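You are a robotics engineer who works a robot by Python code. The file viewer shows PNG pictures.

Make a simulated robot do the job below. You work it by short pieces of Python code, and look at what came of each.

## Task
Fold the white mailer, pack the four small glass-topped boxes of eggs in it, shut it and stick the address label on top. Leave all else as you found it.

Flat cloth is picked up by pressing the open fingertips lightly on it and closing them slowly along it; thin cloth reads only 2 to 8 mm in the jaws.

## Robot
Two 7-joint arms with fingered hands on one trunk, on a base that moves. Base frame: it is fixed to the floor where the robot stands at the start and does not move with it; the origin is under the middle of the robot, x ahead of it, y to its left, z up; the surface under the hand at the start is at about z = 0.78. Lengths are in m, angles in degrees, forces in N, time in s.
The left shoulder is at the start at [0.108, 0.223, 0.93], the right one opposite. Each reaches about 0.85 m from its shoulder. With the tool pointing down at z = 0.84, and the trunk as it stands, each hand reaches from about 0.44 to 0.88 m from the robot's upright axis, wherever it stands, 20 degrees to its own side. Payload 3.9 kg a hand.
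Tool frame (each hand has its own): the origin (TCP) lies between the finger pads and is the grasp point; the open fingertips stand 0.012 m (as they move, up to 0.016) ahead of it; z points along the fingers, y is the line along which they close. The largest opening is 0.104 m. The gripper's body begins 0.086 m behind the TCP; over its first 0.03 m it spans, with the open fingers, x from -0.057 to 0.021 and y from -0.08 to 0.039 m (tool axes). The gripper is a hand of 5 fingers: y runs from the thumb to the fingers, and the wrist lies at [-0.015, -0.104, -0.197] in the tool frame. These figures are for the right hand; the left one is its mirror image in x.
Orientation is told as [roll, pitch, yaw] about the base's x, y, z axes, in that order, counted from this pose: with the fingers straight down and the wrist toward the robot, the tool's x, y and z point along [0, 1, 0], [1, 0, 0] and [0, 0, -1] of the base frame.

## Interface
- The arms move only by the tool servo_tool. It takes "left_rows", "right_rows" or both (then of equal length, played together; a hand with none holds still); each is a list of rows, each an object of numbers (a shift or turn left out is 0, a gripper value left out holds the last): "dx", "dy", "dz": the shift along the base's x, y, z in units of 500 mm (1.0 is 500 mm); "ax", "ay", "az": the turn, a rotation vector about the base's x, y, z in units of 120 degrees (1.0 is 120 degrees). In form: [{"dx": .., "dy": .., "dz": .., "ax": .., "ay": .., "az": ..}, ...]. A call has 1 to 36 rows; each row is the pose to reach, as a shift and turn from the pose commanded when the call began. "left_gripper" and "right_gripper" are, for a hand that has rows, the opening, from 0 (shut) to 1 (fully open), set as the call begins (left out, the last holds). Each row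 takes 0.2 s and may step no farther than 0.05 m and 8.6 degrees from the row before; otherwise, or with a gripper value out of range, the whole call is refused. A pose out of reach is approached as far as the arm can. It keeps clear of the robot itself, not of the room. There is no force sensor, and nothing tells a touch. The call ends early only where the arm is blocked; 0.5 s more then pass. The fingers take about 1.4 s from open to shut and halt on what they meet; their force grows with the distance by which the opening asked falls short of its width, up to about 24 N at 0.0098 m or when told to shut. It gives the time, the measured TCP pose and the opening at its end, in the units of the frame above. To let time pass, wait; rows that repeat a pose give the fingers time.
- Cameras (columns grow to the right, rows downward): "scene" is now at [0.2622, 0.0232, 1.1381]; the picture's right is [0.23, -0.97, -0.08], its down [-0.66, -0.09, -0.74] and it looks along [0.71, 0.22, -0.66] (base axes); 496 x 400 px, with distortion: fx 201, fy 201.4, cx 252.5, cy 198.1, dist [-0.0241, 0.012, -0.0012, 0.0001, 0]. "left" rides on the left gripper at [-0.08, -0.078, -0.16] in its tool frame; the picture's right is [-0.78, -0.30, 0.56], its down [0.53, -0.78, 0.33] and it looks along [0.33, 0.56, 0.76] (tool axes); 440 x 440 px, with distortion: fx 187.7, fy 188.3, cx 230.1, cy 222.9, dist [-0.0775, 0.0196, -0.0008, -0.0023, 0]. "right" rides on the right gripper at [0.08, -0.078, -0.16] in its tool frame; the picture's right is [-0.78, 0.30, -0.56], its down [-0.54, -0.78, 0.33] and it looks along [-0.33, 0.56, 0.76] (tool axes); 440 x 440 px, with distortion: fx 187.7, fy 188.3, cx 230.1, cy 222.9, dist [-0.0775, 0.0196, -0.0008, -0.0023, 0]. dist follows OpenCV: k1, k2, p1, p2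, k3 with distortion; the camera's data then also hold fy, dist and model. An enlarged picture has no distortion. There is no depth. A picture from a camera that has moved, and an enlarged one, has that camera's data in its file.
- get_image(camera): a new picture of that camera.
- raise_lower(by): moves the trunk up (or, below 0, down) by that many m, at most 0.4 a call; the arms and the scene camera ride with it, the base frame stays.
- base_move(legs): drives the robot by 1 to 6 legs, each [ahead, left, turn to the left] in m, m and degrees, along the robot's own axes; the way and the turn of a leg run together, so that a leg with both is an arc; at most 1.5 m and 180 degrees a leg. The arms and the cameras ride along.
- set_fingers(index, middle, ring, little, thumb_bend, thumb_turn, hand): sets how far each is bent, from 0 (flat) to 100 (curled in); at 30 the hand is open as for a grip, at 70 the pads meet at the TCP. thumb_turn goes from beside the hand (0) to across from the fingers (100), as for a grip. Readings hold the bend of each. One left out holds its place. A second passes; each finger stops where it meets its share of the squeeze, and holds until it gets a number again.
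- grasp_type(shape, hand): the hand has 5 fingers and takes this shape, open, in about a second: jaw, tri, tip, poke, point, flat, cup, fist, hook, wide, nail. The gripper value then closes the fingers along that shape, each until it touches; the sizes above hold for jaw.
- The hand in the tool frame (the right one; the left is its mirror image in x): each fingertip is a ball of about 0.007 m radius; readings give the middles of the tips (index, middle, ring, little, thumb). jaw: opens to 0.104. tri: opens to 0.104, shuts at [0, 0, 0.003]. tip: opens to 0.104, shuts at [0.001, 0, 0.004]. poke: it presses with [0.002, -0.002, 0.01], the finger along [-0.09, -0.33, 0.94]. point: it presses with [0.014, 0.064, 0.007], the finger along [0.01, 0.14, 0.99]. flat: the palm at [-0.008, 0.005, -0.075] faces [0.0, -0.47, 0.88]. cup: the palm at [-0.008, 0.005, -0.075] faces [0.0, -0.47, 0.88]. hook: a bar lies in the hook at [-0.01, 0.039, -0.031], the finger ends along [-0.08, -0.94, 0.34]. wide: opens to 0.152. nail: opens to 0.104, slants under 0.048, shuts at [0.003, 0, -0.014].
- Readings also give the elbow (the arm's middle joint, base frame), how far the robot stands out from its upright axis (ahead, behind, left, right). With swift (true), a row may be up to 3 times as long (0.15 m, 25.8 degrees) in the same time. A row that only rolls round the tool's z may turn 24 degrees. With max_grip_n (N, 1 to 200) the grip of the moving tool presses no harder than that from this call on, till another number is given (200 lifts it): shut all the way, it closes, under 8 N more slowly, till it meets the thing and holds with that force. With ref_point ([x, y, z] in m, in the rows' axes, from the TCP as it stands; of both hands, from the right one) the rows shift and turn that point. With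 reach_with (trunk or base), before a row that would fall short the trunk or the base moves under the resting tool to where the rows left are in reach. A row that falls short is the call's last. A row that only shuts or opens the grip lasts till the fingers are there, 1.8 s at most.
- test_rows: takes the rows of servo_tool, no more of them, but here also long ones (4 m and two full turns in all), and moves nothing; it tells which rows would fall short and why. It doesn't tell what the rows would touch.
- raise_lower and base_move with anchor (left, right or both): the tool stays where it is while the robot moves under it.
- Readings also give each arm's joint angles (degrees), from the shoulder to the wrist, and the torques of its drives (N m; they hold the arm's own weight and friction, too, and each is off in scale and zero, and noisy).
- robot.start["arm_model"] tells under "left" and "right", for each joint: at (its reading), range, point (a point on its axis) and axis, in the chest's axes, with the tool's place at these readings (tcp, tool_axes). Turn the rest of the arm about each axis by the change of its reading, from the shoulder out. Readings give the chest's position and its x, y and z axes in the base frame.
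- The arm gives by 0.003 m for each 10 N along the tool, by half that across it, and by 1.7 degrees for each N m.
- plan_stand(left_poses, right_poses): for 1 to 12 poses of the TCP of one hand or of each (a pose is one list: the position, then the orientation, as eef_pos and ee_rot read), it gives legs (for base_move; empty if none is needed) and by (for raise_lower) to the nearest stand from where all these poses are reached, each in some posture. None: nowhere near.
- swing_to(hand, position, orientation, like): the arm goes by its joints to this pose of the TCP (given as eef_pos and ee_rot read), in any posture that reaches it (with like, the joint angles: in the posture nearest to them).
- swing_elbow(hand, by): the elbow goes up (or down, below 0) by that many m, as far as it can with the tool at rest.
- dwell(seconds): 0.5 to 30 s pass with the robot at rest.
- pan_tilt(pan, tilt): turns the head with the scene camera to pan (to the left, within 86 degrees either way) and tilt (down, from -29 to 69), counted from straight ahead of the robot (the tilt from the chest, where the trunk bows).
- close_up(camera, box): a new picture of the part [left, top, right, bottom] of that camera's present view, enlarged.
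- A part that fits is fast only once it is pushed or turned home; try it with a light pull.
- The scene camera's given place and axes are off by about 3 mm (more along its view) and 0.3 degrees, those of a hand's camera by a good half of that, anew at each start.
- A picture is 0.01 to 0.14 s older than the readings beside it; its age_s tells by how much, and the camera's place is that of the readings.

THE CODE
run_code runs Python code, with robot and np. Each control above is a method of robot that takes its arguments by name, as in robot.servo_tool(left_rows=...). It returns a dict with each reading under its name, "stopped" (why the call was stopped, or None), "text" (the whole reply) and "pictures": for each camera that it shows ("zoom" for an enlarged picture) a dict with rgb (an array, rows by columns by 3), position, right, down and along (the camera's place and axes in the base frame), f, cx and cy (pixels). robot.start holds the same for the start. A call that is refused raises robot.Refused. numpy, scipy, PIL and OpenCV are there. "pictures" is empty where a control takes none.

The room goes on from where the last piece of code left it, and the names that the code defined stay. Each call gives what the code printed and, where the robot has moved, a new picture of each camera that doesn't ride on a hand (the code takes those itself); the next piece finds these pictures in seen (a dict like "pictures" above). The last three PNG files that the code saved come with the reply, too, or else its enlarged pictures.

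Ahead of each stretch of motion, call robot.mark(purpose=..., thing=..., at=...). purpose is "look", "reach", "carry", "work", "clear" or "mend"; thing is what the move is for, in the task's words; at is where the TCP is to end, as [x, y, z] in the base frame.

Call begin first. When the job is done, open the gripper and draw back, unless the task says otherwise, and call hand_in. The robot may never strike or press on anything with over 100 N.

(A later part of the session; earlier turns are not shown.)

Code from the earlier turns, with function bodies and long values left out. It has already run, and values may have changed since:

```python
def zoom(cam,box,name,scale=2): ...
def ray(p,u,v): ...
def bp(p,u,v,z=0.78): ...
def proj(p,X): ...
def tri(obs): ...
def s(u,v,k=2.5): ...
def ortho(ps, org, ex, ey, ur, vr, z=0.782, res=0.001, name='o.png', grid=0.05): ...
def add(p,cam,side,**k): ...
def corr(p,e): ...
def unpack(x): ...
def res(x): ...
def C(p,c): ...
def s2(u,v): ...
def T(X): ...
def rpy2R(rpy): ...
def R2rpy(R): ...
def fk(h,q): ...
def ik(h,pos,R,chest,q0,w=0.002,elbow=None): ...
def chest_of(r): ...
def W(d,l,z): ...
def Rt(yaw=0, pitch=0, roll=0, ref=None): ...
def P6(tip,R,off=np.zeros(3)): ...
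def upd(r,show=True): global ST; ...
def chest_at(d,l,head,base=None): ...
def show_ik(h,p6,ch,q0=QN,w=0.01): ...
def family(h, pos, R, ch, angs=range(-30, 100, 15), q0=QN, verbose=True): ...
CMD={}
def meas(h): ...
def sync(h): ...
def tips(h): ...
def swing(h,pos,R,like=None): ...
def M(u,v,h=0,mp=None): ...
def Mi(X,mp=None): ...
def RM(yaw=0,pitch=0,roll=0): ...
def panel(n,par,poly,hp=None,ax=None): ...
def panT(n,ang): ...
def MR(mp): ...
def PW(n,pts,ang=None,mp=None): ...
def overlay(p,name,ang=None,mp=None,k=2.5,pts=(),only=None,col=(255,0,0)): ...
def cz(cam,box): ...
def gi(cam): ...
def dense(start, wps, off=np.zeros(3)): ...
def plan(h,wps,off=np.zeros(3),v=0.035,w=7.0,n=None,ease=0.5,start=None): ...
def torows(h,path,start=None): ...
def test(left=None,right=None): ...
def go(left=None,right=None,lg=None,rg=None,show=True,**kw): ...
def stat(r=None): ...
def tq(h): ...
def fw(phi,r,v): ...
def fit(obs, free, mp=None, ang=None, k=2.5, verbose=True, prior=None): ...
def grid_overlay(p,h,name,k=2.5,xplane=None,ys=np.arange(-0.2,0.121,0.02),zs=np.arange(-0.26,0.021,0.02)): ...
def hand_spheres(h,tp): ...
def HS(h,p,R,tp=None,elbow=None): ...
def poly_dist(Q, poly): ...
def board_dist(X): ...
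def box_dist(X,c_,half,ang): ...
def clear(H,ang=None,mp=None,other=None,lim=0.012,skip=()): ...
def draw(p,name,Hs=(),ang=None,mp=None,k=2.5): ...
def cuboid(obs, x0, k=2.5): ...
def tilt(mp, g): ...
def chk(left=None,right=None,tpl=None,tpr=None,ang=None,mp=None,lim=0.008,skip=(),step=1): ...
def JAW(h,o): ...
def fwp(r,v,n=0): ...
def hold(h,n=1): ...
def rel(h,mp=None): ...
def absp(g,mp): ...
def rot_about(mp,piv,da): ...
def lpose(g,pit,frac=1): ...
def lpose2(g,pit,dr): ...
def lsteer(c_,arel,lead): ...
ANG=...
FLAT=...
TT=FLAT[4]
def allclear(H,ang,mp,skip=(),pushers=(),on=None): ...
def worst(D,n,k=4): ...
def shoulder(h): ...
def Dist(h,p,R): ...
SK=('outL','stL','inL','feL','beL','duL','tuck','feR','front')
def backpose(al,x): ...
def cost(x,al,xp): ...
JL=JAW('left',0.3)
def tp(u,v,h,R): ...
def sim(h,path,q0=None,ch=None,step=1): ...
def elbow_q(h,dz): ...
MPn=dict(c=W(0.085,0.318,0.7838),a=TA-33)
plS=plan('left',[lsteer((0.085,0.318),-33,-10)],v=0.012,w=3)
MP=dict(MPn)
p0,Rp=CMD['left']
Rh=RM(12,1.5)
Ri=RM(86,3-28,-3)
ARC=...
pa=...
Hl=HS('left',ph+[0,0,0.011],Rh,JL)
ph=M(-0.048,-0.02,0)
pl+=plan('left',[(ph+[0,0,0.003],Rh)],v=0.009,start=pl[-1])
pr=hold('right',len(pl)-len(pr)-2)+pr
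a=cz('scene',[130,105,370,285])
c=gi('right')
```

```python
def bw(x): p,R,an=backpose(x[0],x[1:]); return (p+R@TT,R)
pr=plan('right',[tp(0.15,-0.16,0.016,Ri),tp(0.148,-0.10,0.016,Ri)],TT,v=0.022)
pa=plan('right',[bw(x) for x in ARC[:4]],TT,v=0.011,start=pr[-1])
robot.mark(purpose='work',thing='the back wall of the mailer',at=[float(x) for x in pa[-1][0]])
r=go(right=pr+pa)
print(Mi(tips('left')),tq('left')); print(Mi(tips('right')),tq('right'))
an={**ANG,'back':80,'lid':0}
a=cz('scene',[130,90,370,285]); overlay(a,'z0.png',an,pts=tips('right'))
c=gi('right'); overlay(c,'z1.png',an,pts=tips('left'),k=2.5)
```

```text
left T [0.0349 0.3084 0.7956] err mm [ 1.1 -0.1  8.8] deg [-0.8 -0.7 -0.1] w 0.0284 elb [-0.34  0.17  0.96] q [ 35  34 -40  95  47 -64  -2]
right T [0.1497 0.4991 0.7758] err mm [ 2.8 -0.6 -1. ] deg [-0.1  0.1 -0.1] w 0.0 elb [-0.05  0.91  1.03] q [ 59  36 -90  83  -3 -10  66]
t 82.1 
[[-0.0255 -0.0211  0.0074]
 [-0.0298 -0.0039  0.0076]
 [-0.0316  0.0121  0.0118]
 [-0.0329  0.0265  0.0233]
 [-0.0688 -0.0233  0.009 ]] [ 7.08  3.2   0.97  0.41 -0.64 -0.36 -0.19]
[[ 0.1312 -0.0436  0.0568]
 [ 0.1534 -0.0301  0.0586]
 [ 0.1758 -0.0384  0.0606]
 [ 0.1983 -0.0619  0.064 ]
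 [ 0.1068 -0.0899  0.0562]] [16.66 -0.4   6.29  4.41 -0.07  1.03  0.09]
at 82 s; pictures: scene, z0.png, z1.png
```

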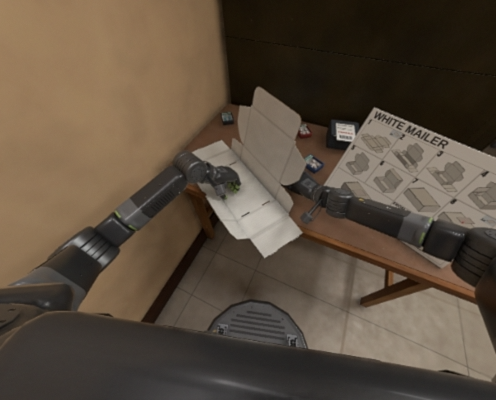

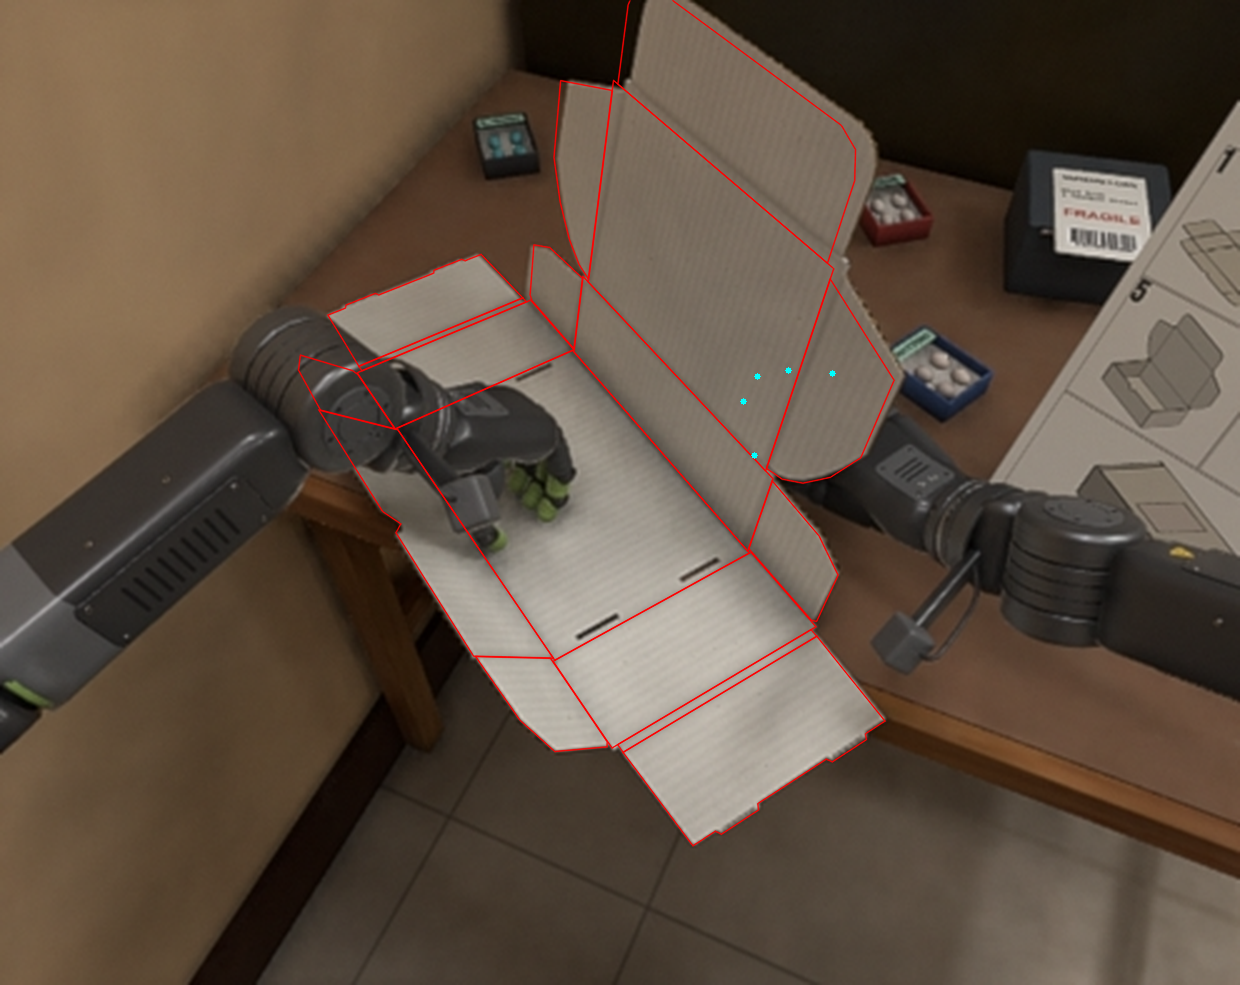

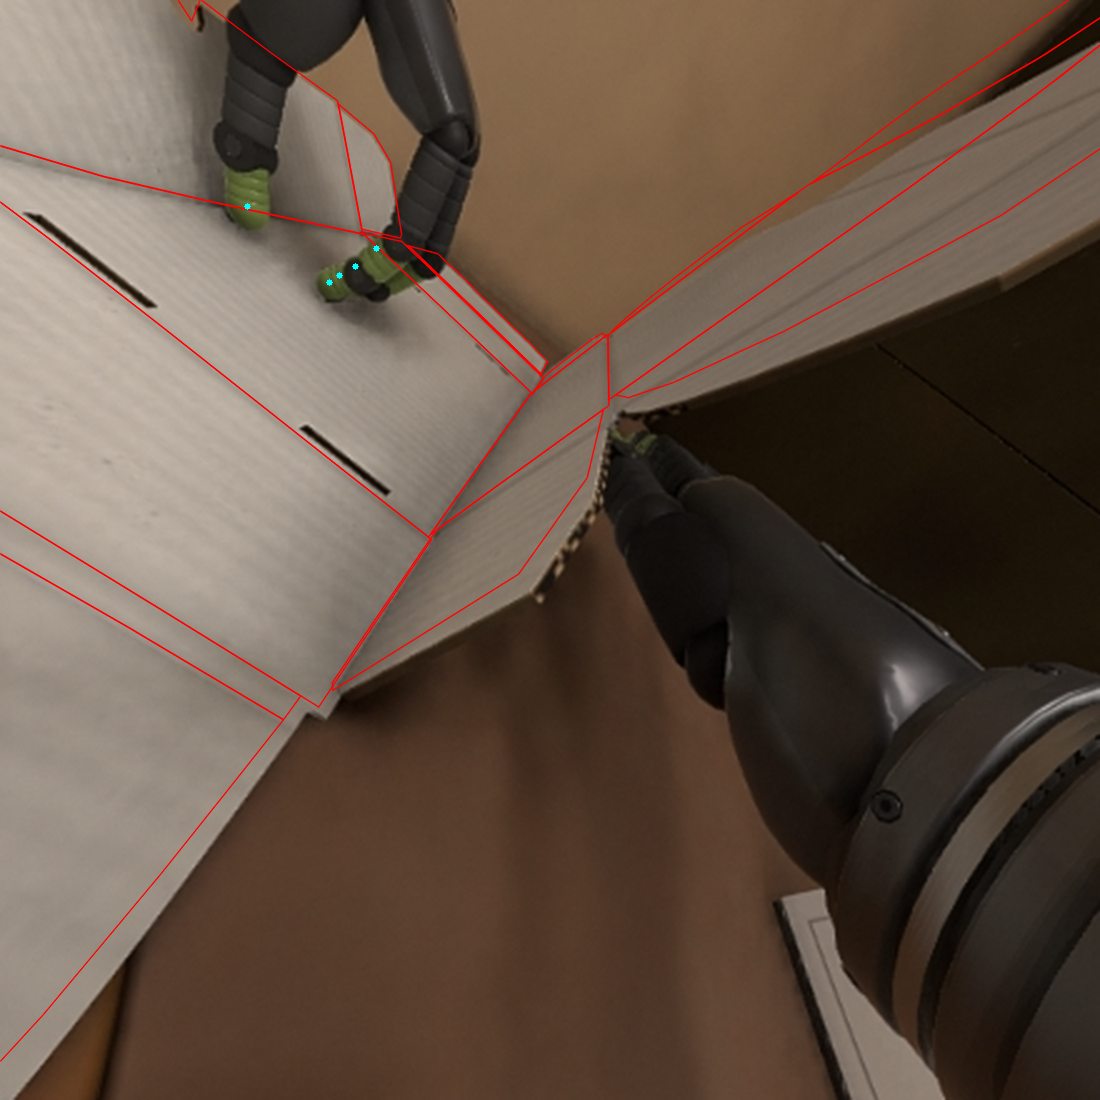

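```python
pa=plan('right',[bw(x) for x in ARC[4:7]+[(150,0.0585,-0.091,109,7.5,-15)]],TT,v=0.011)
robot.mark(purpose='work',thing='the back wall of the mailer',at=[float(x) for x in pa[-1][0]])
r=go(right=pa)
print(Mi(tips('left')),tq('left')); print(Mi(tips('right')),tq('right'))
an={**ANG,'back':148,'lid':-45}
a=cz('scene',[130,90,370,285]); overlay(a,'z0.png',an,pts=tips('right'))
c=gi('right'); overlay(c,'z1.png',an,pts=tips('left'),k=2.5)
```

```text
left T [0.035  0.3089 0.7955] err mm [ 1.  -0.6  8.7] deg [-1.1 -0.7 -0. ] w 0.0287 elb [-0.35  0.17  0.96] q [ 35  34 -40  95  47 -63  -2]
right T [0.1089 0.4692 0.7762] err mm [ 2.4 -3.6  5.1] deg [ 1.6 -0.1 -0.3] w 0.0 elb [-0.03  0.89  1.06] q [  68   32 -104   88   -4  -16   66]
t 84.2 
[[-0.0252 -0.0215  0.0074]
 [-0.0273 -0.0044  0.0075]
 [-0.0314  0.0117  0.0117]
 [-0.0327  0.0262  0.0231]
 [-0.0684 -0.0237  0.0088]] [ 6.73  2.85  0.92  0.73 -0.58 -0.37 -0.17]
[[ 0.0599 -0.0425  0.0481]
 [ 0.0793 -0.0257  0.0526]
 [ 0.1021 -0.0303  0.0585]
 [ 0.1269 -0.0499  0.0669]
 [ 0.0449 -0.0902  0.0499]] [10.95 -3.57  3.02  4.33 -0.27  1.07 -0.35]
at 84 s; pictures: scene, z0.png, z1.png
```

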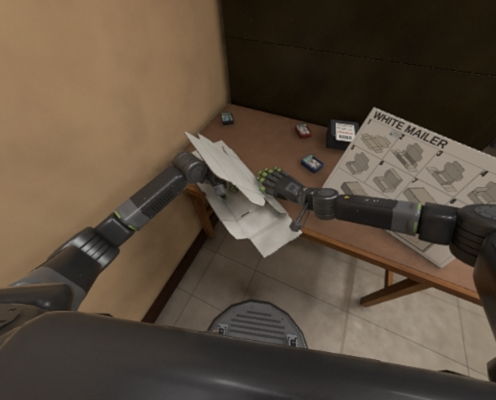

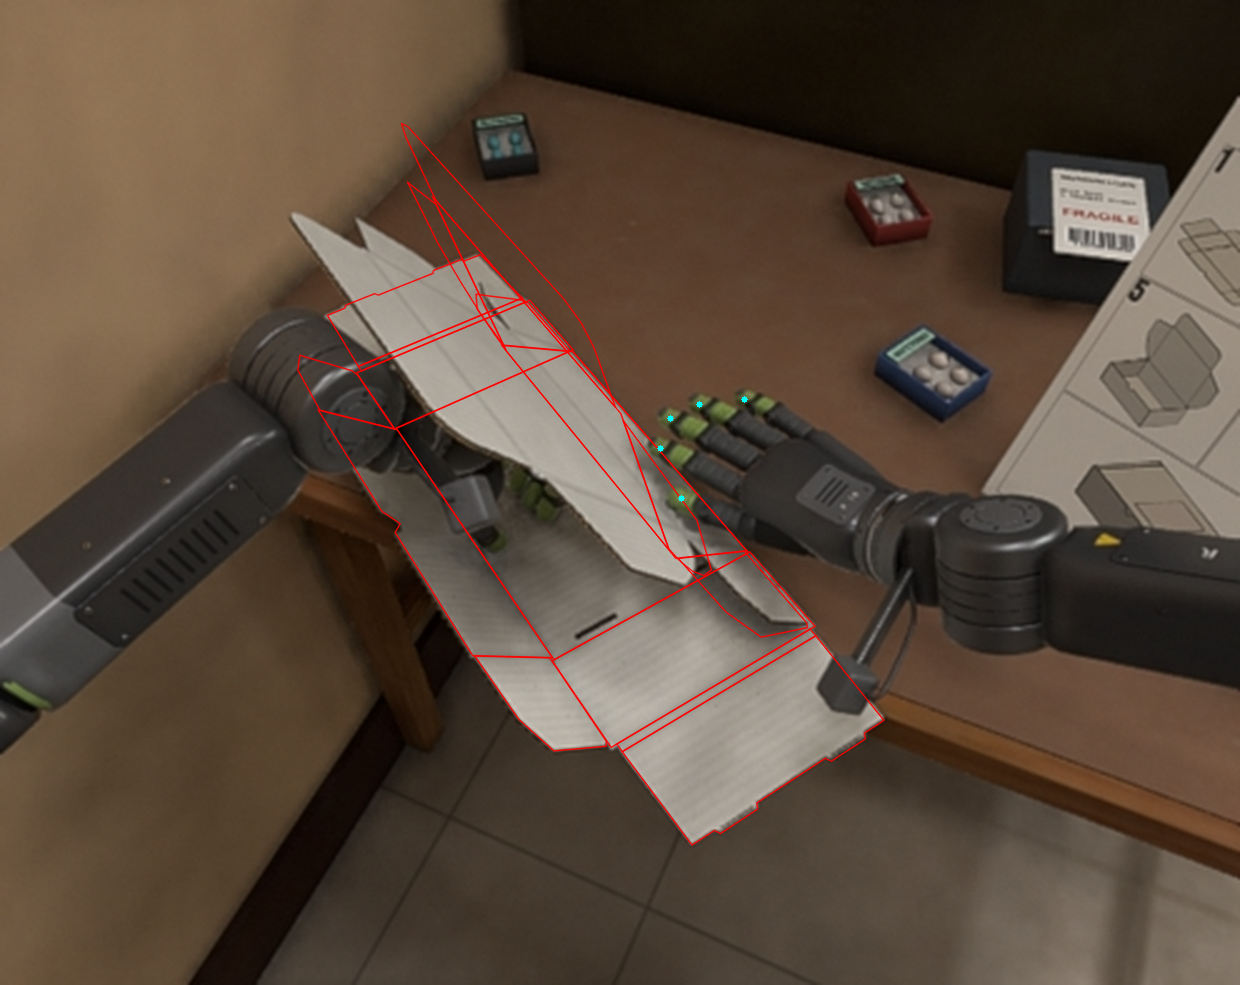

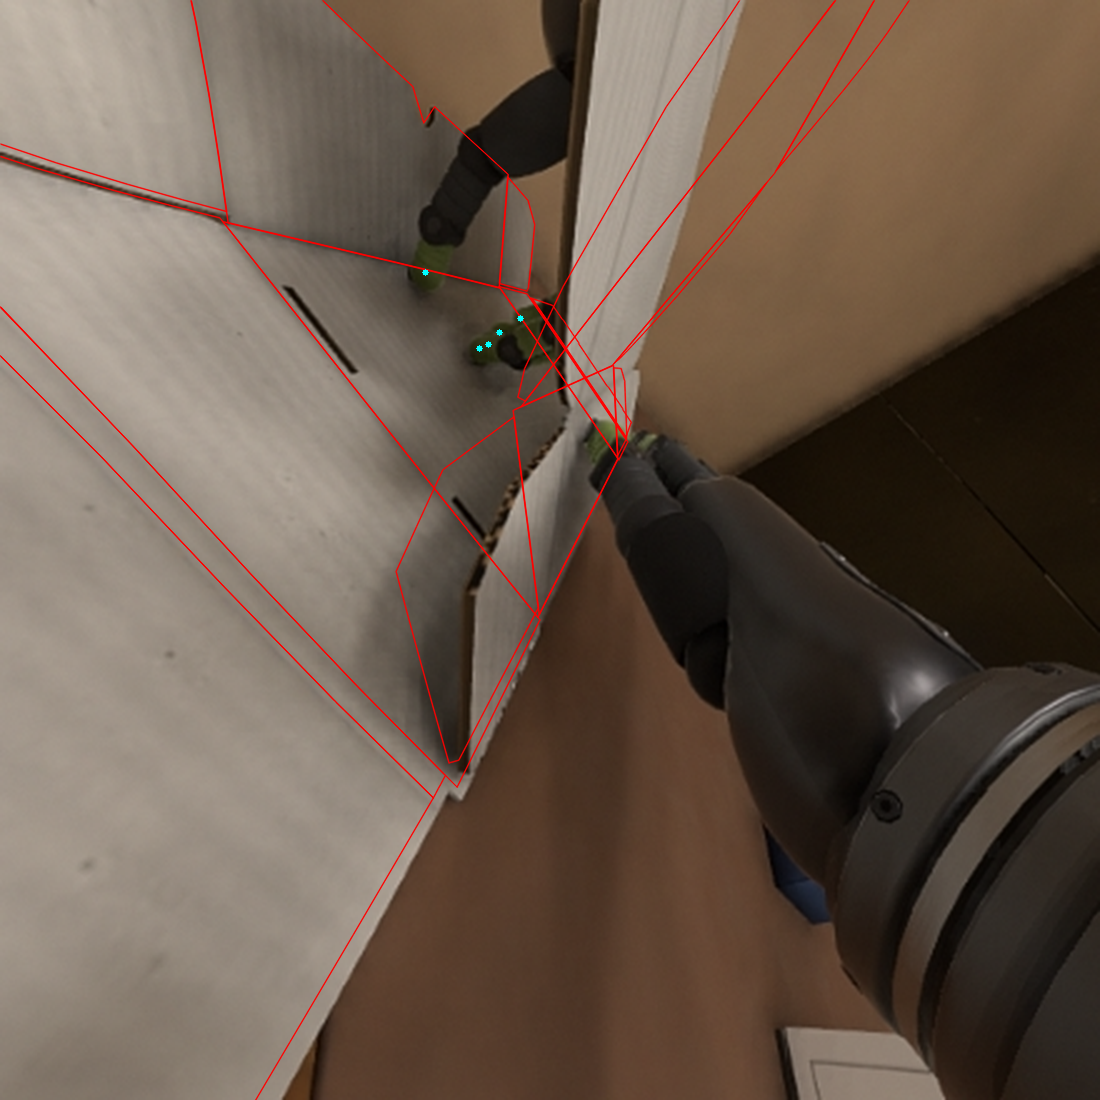

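```python
_,an=fit([(a,'duR',(.286,-.1806),(625,565)),(a,'duL',(.286,.1806),(358,218)),(c,'beR',(.1383,-.2),(468,592)),(c,'lid',(.1587,-.1161),(566,405))],['back','lid'],ang=an)
pa=plan('right',[bw((158,0.058,-0.09,110,10,-19)),bw((168,0.058,-0.089,110,13,-25))],TT,v=0.008)
r=go(right=pa)
print(Mi(tips('left')),tq('left')); print(Mi(tips('right')),tq('right'))
an={**ANG,'back':150,'lid':-45}
a=cz('scene',[130,90,370,285]); overlay(a,'z0.png',an,pts=tips('right'))
c=gi('right'); overlay(c,'z1.png',an,pts=tips('left'),k=2.5)
```

```text
{'back': 134.1, 'lid': -4.2} res [ 2.   1.7 -0.9 -0.3 -1.6 -4.4  3.7 -0.5] centreT [0.085  0.318  0.7838] rel -33.0
left T [0.0353 0.3087 0.795 ] err mm [ 1.4 -0.5  8.2] deg [-0.8 -0.8  0.1] w 0.0282 elb [-0.35  0.17  0.96] q [ 35  34 -40  95  47 -63  -2]
right T [0.1058 0.4709 0.7799] err mm [ 1.6 -4.4 11.5] deg [ 3.2  0.  -0.2] w 0.0 elb [-0.02  0.87  1.07] q [  70   30 -107   92   -4  -29   62]
t 85.6 
[[-0.0242 -0.0206  0.0064]
 [-0.0293 -0.0038  0.0066]
 [-0.0312  0.0121  0.0113]
 [-0.0326  0.0265  0.0228]
 [-0.0683 -0.0234  0.0084]] [ 6.8   1.96  0.79  1.63  0.02 -0.14 -0.16]
[[ 0.0526 -0.0428  0.043 ]
 [ 0.0717 -0.0266  0.0502]
 [ 0.0929 -0.0319  0.0599]
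 [ 0.1153 -0.0522  0.0726]
 [ 0.0419 -0.0871  0.0455]] [ 6.41 -5.49 -1.04  4.19  0.3   1.57 -0.75]
at 86 s; pictures: scene, z0.png, z1.png
```

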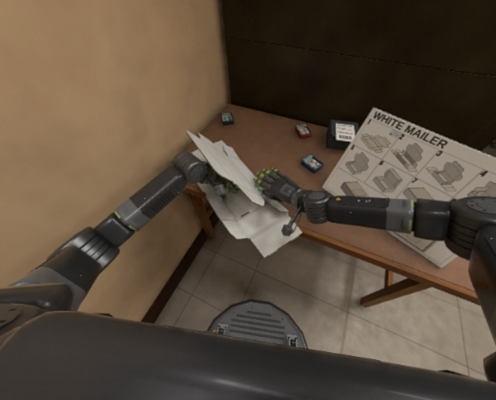

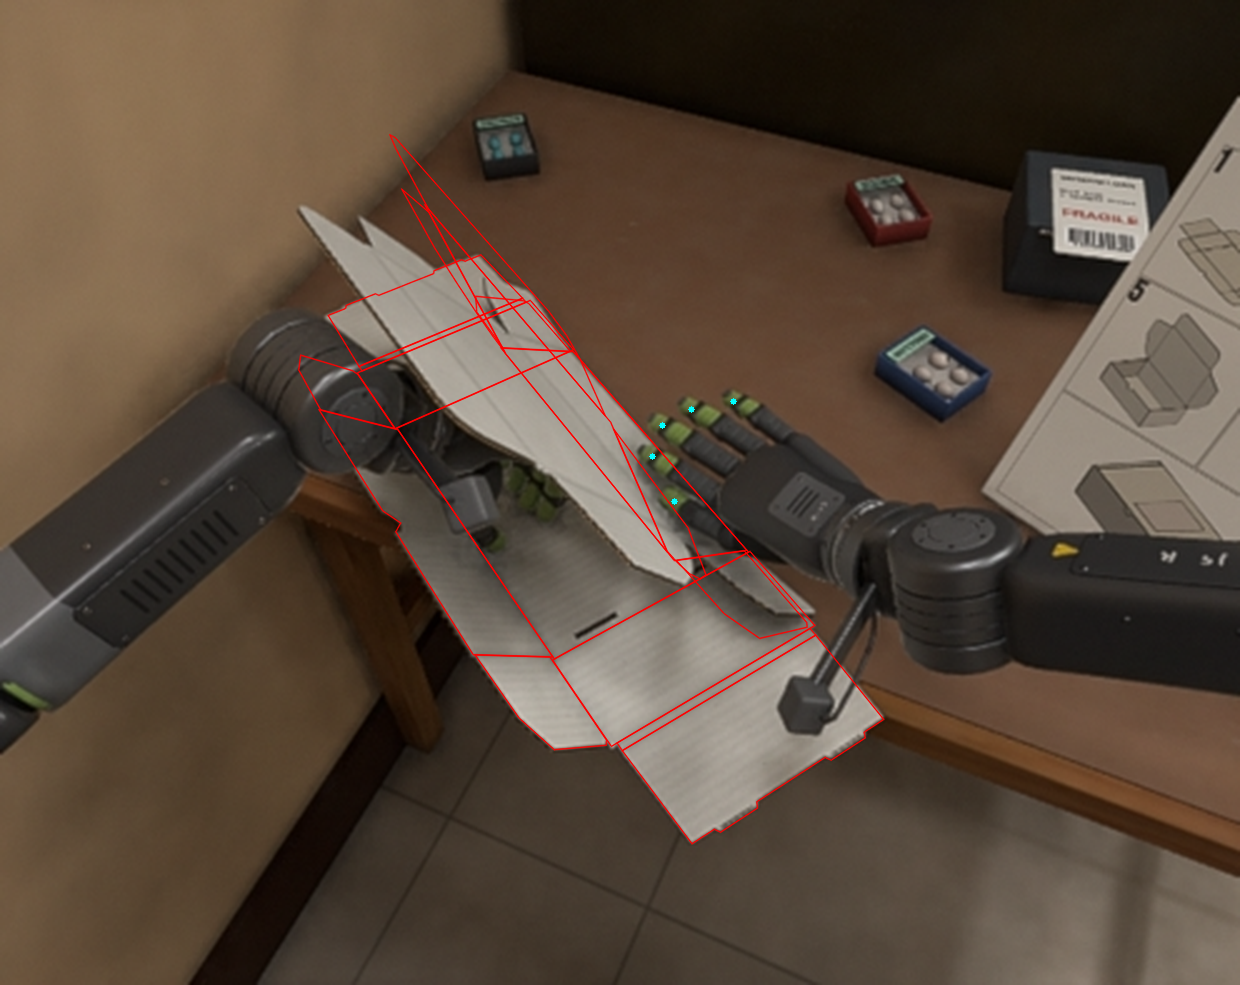

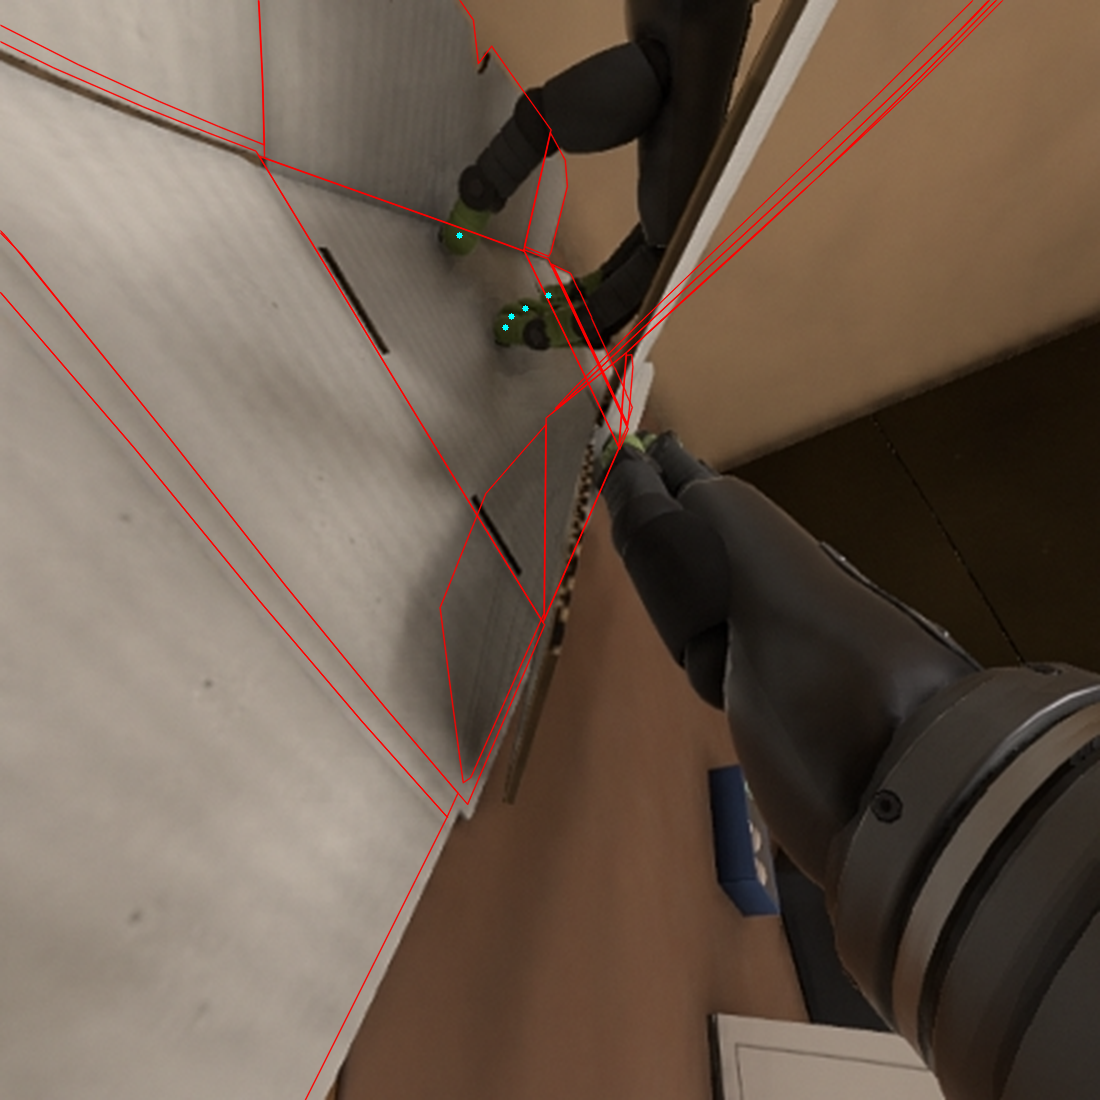

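```python
pa=plan('right',[bw(x) for x in ARC[6::-1][:5]+[(48,0.061,-0.095,91,2,-5)]],TT,v=0.02)
robot.mark(purpose='clear',thing='the back wall of the mailer',at=[float(x) for x in pa[-1][0]])
r=go(right=pa)
print(Mi(tips('right')),tq('right'))
an={**ANG,'back':60,'lid':0}
a=cz('scene',[130,85,370,280]); overlay(a,'z0.png',an,pts=tips('right'))
c=gi('right'); overlay(c,'z1.png',an,pts=tips('left'),k=2.5)
```

```text
left T [0.0357 0.3093 0.7946] err mm [ 1.6 -1.1  7.8] deg [-0.9 -0.7 -0. ] w 0.0281 elb [-0.34  0.17  0.96] q [ 35  34 -40  95  47 -63  -2]
right T [0.1627 0.5196 0.7574] err mm [-0.7  0.3 -0.2] deg [ 0.2 -0.1  0.1] w 0.0 elb [-0.06  0.92  1.01] q [ 55  36 -86  80  -5 -12  68]
t 87.9 
[[ 0.1595 -0.0516  0.0376]
 [ 0.1827 -0.0399  0.0393]
 [ 0.2044 -0.05    0.0413]
 [ 0.2249 -0.0752  0.045 ]
 [ 0.1283 -0.0968  0.0373]] [15.18  1.92  6.36  2.9  -0.28  0.23  0.13]
at 88 s; pictures: scene, z0.png, z1.png
```

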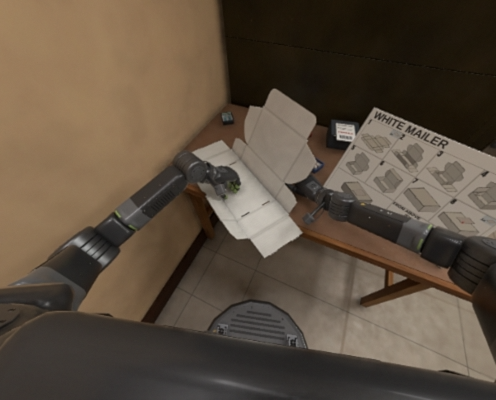

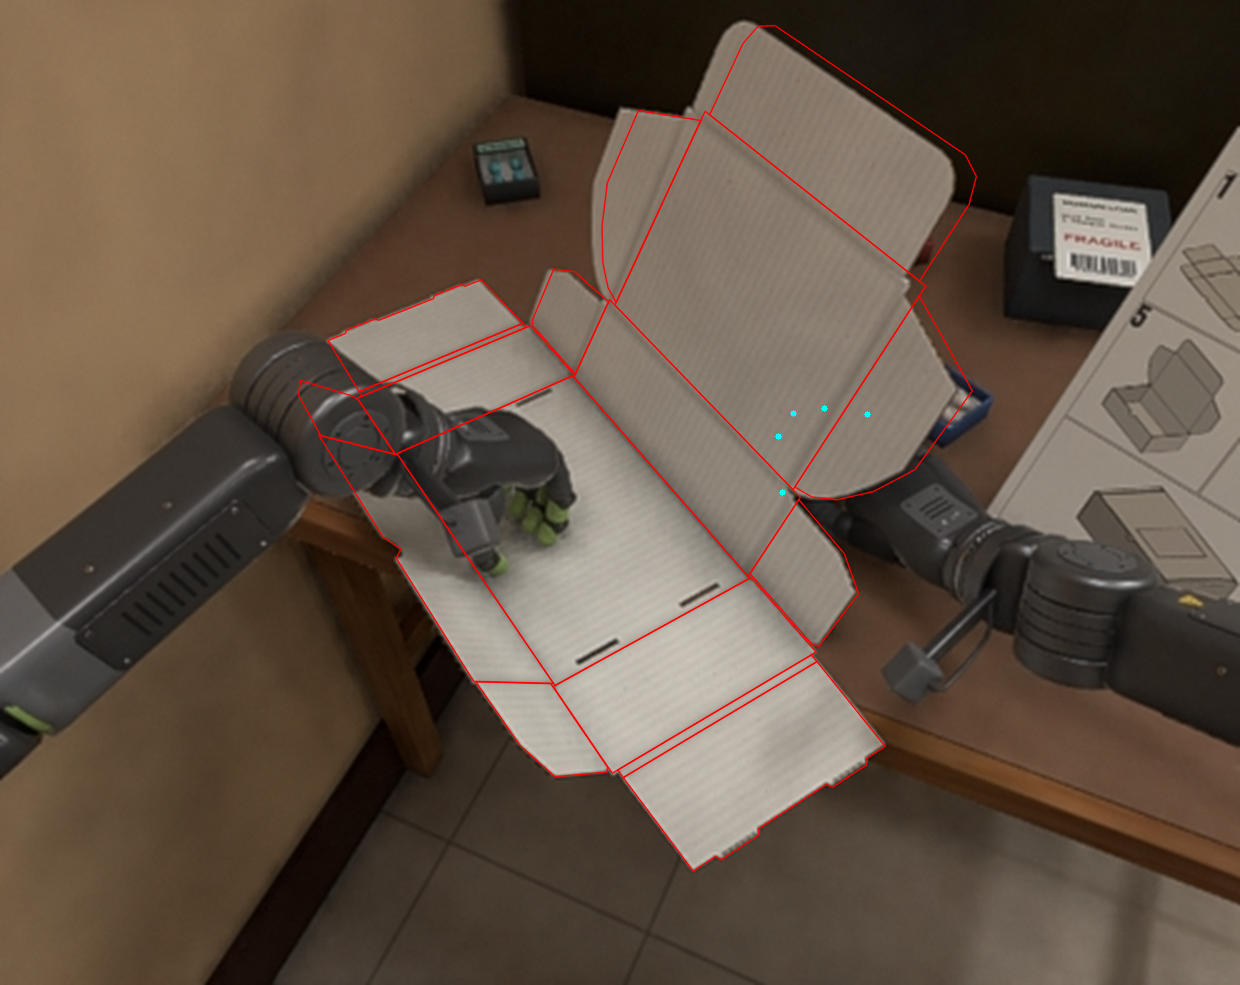

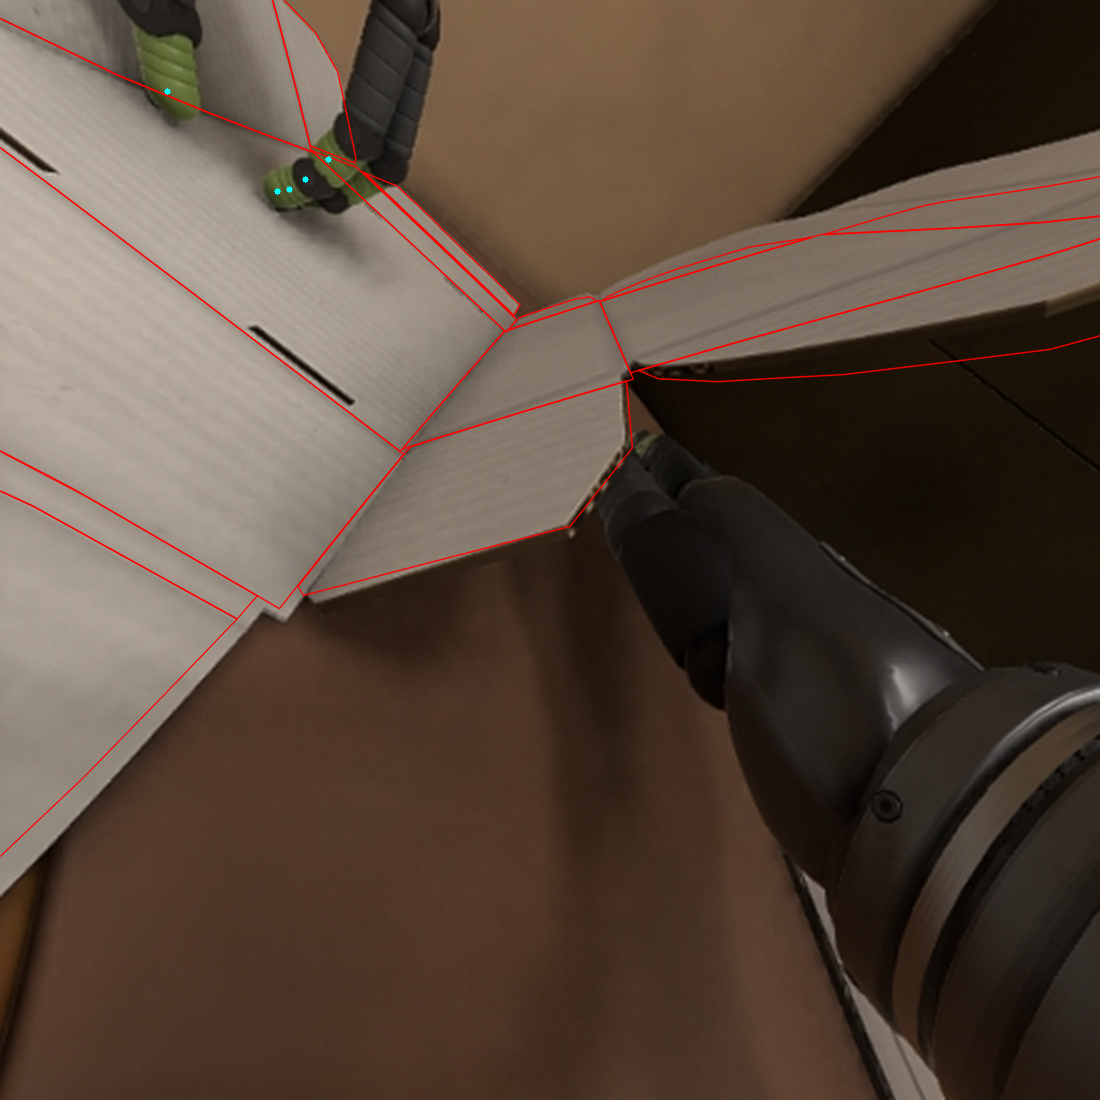

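```python
MP,ANG=fit([(a,'inR',(-.0755,-.2805),(694,871)),(a,'inR',(.0755,-.2805),(886,745)),(a,'inL',(-.0755,.2805),(327,341)),(a,'inL',(.0755,.2805),(479,280)),(a,'duL',(.286,.1806),(621,108)),(a,'lid',(.3158,.1155),(689,108)),(a,'lid',(.3158,-.1155),(909,284)),(a,'beL',(.1383,.2),(549,270)),(a,'beR',(.1383,-.2),(855,592)),(c,'beR',(.1383,-.2),(567,523)),(c,'lid',(.1587,-.1161),(632,362)),(c,'floor',(.0598,-.1192),(352,402)),(c,'floor',(.0268,-.1192),(252,328)),(a,'feR',(-.1383,-.2),(556,776))],['x','y','a','back','lid','front'],ang=an)
```

```text
{'x': 504.8, 'y': 282.9, 'a': -49.6, 'back': 62.2, 'lid': 3.0, 'front': 45.2} res [ 0.6 -0.2  0.3  0.   0.1 -0.1  0.5 -0.1  0.8 -0.6 -0.7 -0.7  0.3 -0.4  0.7 -0.5  1.   0.3  1.5 -1.5  1.9  0.3 -1.1 -0.6 -1.  -1.6  0.4  0.3] centreT [0.0851 0.3186 0.7838] rel -32.8
at 88 s; pictures: none, as the robot has not moved
```

```python
pa=plan('right',[bw(x) for x in ARC[2:6]+[(139,0.059,-0.092,108,5,-10)]],TT,v=0.02)
p0,R0_=CMD['left']
pl=plan('left',[(p0+[0,0,0.012],R0_),(M(-0.075,-0.025,0.05),RM(14,-6)),(M(-0.125,-0.05,0.10),RM(20,-12)),(M(-0.19,-0.11,0.14),RM(30,-15)),(W(-0.215,0.33,0.94),Rt(0,-15))],v=0.035)
pl=hold('left',len(pa))+[(p0+[0,0,0.006],R0_)]+pl
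an={**ANG,'back':134,'lid':0}
chk(left=pl[len(pa):],ang=an,lim=0.008,skip=('floor',))
Hl=HS('left',*pl[-1])
for al in(140,150,160,166): print(al,clear(Hl,{**ANG,'back':al,'lid':0},lim=0.05))
robot.mark(purpose='work',thing='the back wall of the mailer',at=[float(x) for x in pa[-1][0]])
if 'every row' in test(pl,pa):
    r=go(pl,pa)
    print(Mi(tips('right')),tq('right'))
    a=cz('scene',[130,85,370,280]); overlay(a,'z0.png',an,pts=tips('right'))
    c=gi('right'); overlay(c,'z1.png',an,pts=tips('left'),k=2.5)
```

```text
0 {'L': {'front:thumb': 7, 'front:thumbT': 5, 'lid:palm': 4, 'lid:flange': -3, 'lid:cam': 8, 'tuck:flange': -16, 'tuck:wrist': -43, 'tuck:cam': -10, 'table:indexT': 1, 'table:middleT': 1, 'table:ringT': 5, 'table:thumbT': 2}}
1 {'L': {'lid:palm': -1, 'lid:flange': 1, 'tuck:flange': -18, 'tuck:wrist': -39, 'tuck:cam': -11}}
2 {'L': {'lid:palm': -1, 'tuck:flange': 1, 'tuck:wrist': 2}}
3 {'L': {'lid:palm': 2, 'tuck:palm': 7}}
4 {'L': {'tuck:palm': 4}}
8 {'L': {'wall:arm': 4}}
9 {'L': {'wall:arm': 1}}
10 {'L': {'wall:arm': 6}}
end q {'left': array([  81.,   92., -111.,  144.,   18.,  -32.,   67.]), 'right': array([ 55.,  36., -87.,  80.,  -5., -12.,  68.])}
140 {}
150 {}
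160 {}
166 {}
left hand would fall short: row 14, 15, 16, 17 (row 14: joint 4 at its end (1 is at the shoulder); short by 0.017 m and 2.0 degrees; no clear posture reaches the last pose from here; it does with the base 0.1 m ahead and 0.0 to the left and the trunk moved by -0.3; with reach_with the robot looks for a place from which the rows are in reach)
left fingertips at the last pose, as now bent (base frame): [[0.232, 0.347, 0.941], [0.237, 0.364, 0.941], [0.242, 0.38, 0.945], [0.244, 0.394, 0.957], [0.194, 0.365, 0.931]]
right fingertips at the last pose, as now bent (base frame): [[0.513, 0.209, 0.832], [0.538, 0.205, 0.835], [0.55, 0.185, 0.839], [0.553, 0.152, 0.846], [0.462, 0.189, 0.831]]
at 88 s; pictures: scene
```

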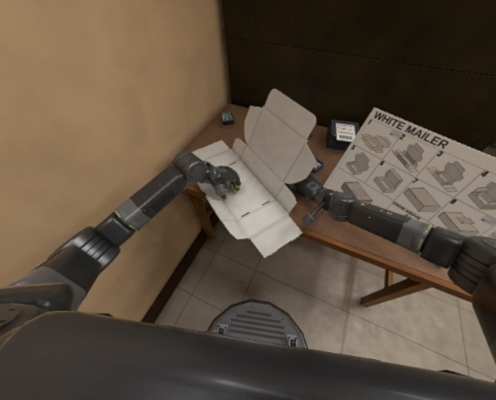

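```python
pl=plan('left',[(p0+[0,0,0.012],RM(14,-3)),(M(-0.07,-0.025,0.055),RM(20,-15)),(M(-0.115,-0.05,0.09),RM(30,-32)),(M(-0.175,-0.09,0.085),RM(36,-45)),(W(-0.175,0.30,0.815),Rt(3,-50))],v=0.035)
an={**ANG,'back':130,'lid':0}
chk(left=pl,ang=an,lim=0.008,skip=('floor',))
q=sim('left',pl,step=3)
Hl=HS('left',*pl[-1])
for al in(140,150,160,166): print(al,clear(Hl,{**ANG,'back':al,'lid':0},lim=0.05))
pa=plan('right',[bw(x) for x in ARC[2:6]+[(130,0.0595,-0.092,106,3.5,-7)]],TT,v=0.02)
pa2=plan('right',[bw((139,0.058,-0.092,108,5,-10))],TT,n=3,start=pa[-1])
PL=hold('left',len(pa))+pl; PR=pa+pa2
t=test(PL,PR)
```

```text
0 {'L': {'front:thumb': 7, 'front:thumbT': 6, 'tuck:wrist': -12, 'table:indexT': 4, 'table:middleT': 4, 'table:thumbT': 3}}
end q {'left': array([-43.,  21.,   0., 123.,   1.,  10.,  14.]), 'right': array([ 55.,  36., -87.,  80.,  -5., -12.,  68.])}
0 [ 33.  34. -39.  96.  46. -61.  -0.] [-0.35  0.17  0.95] 
3 [ 14.  40. -26. 116.  31. -49.  14.] [-0.44  0.17  0.93] 
6 [-17.  31.  -8. 131.   8. -30.  19.] [-0.57  0.24  0.91] 
9 [-41.  21.   0. 125.   1.   5.  15.] [-0.67  0.32  0.94] 
10 [-43.  21.   0. 123.   1.  10.  14.] [-0.68  0.33  0.95] 
min elbow l 0.161
140 {}
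150 {}
160 {'tuck:index': 34, 'tuck:middle': 29, 'tuck:ring': 36}
166 {'tuck:index': 17, 'tuck:indexT': 24, 'tuck:middle': 10, 'tuck:middleT': 24, 'tuck:ring': 18, 'tuck:ringT': 26, 'tuck:little': 32, 'tuck:littleT': 31}
every row is in reach
left fingertips at the last pose, as now bent (base frame): [[0.275, 0.366, 0.828], [0.279, 0.383, 0.828], [0.281, 0.4, 0.831], [0.276, 0.416, 0.839], [0.249, 0.379, 0.795]]
right fingertips at the last pose, as now bent (base frame): [[0.513, 0.208, 0.831], [0.539, 0.205, 0.835], [0.551, 0.184, 0.838], [0.553, 0.151, 0.845], [0.462, 0.189, 0.831]]
at 88 s; pictures: scene
```

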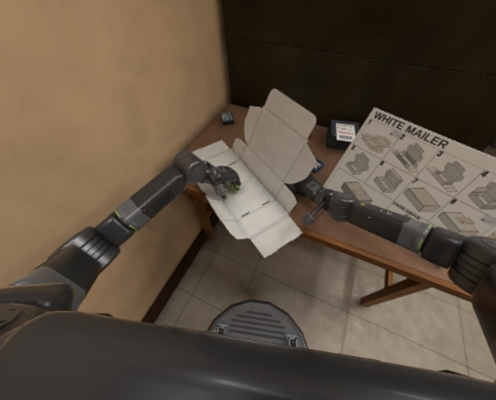

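```python
pa=plan('right',[bw(x) for x in ARC[2:6]+[(139,0.059,-0.092,108,5,-10)]],TT,v=0.02)
pa2=plan('right',[bw((146,0.056,-0.092,109,6,-13))],TT,n=4,start=pa[-1])
r=go(hold('left',len(pa))+pl,pa+pa2)
print(Mi(tips('right')),tq('right'))
an={**ANG,'back':140,'lid':3}
a=cz('scene',[130,85,370,280]); overlay(a,'z0.png',an,pts=tips('right'))
c=gi('right'); overlay(c,'z1.png',an,pts=tips('left'),k=2.5)
```

```text
left T [-0.1768  0.3012  0.8125] err mm [-2.1 -0.7 -2.5] deg [-0.2  0.1 -0.1] w 0.0286 elb [-0.68  0.34  0.95] q [-43  19   1 123  -8  11  22]
right T [0.1096 0.469  0.7701] err mm [ 0.3 -0.8  0.1] deg [-0.  -0.2 -0.2] w 0.0 elb [-0.03  0.89  1.05] q [  66   32 -102   86   -2  -13   62]
t 92.6 
[[ 0.0595 -0.0424  0.0426]
 [ 0.0787 -0.0252  0.0467]
 [ 0.1016 -0.0295  0.0523]
 [ 0.1268 -0.0487  0.0603]
 [ 0.0412 -0.093   0.0415]] [16.12  0.86  6.46  2.28 -0.21  0.26  0.09]
at 93 s; pictures: scene, z0.png, z1.png
```

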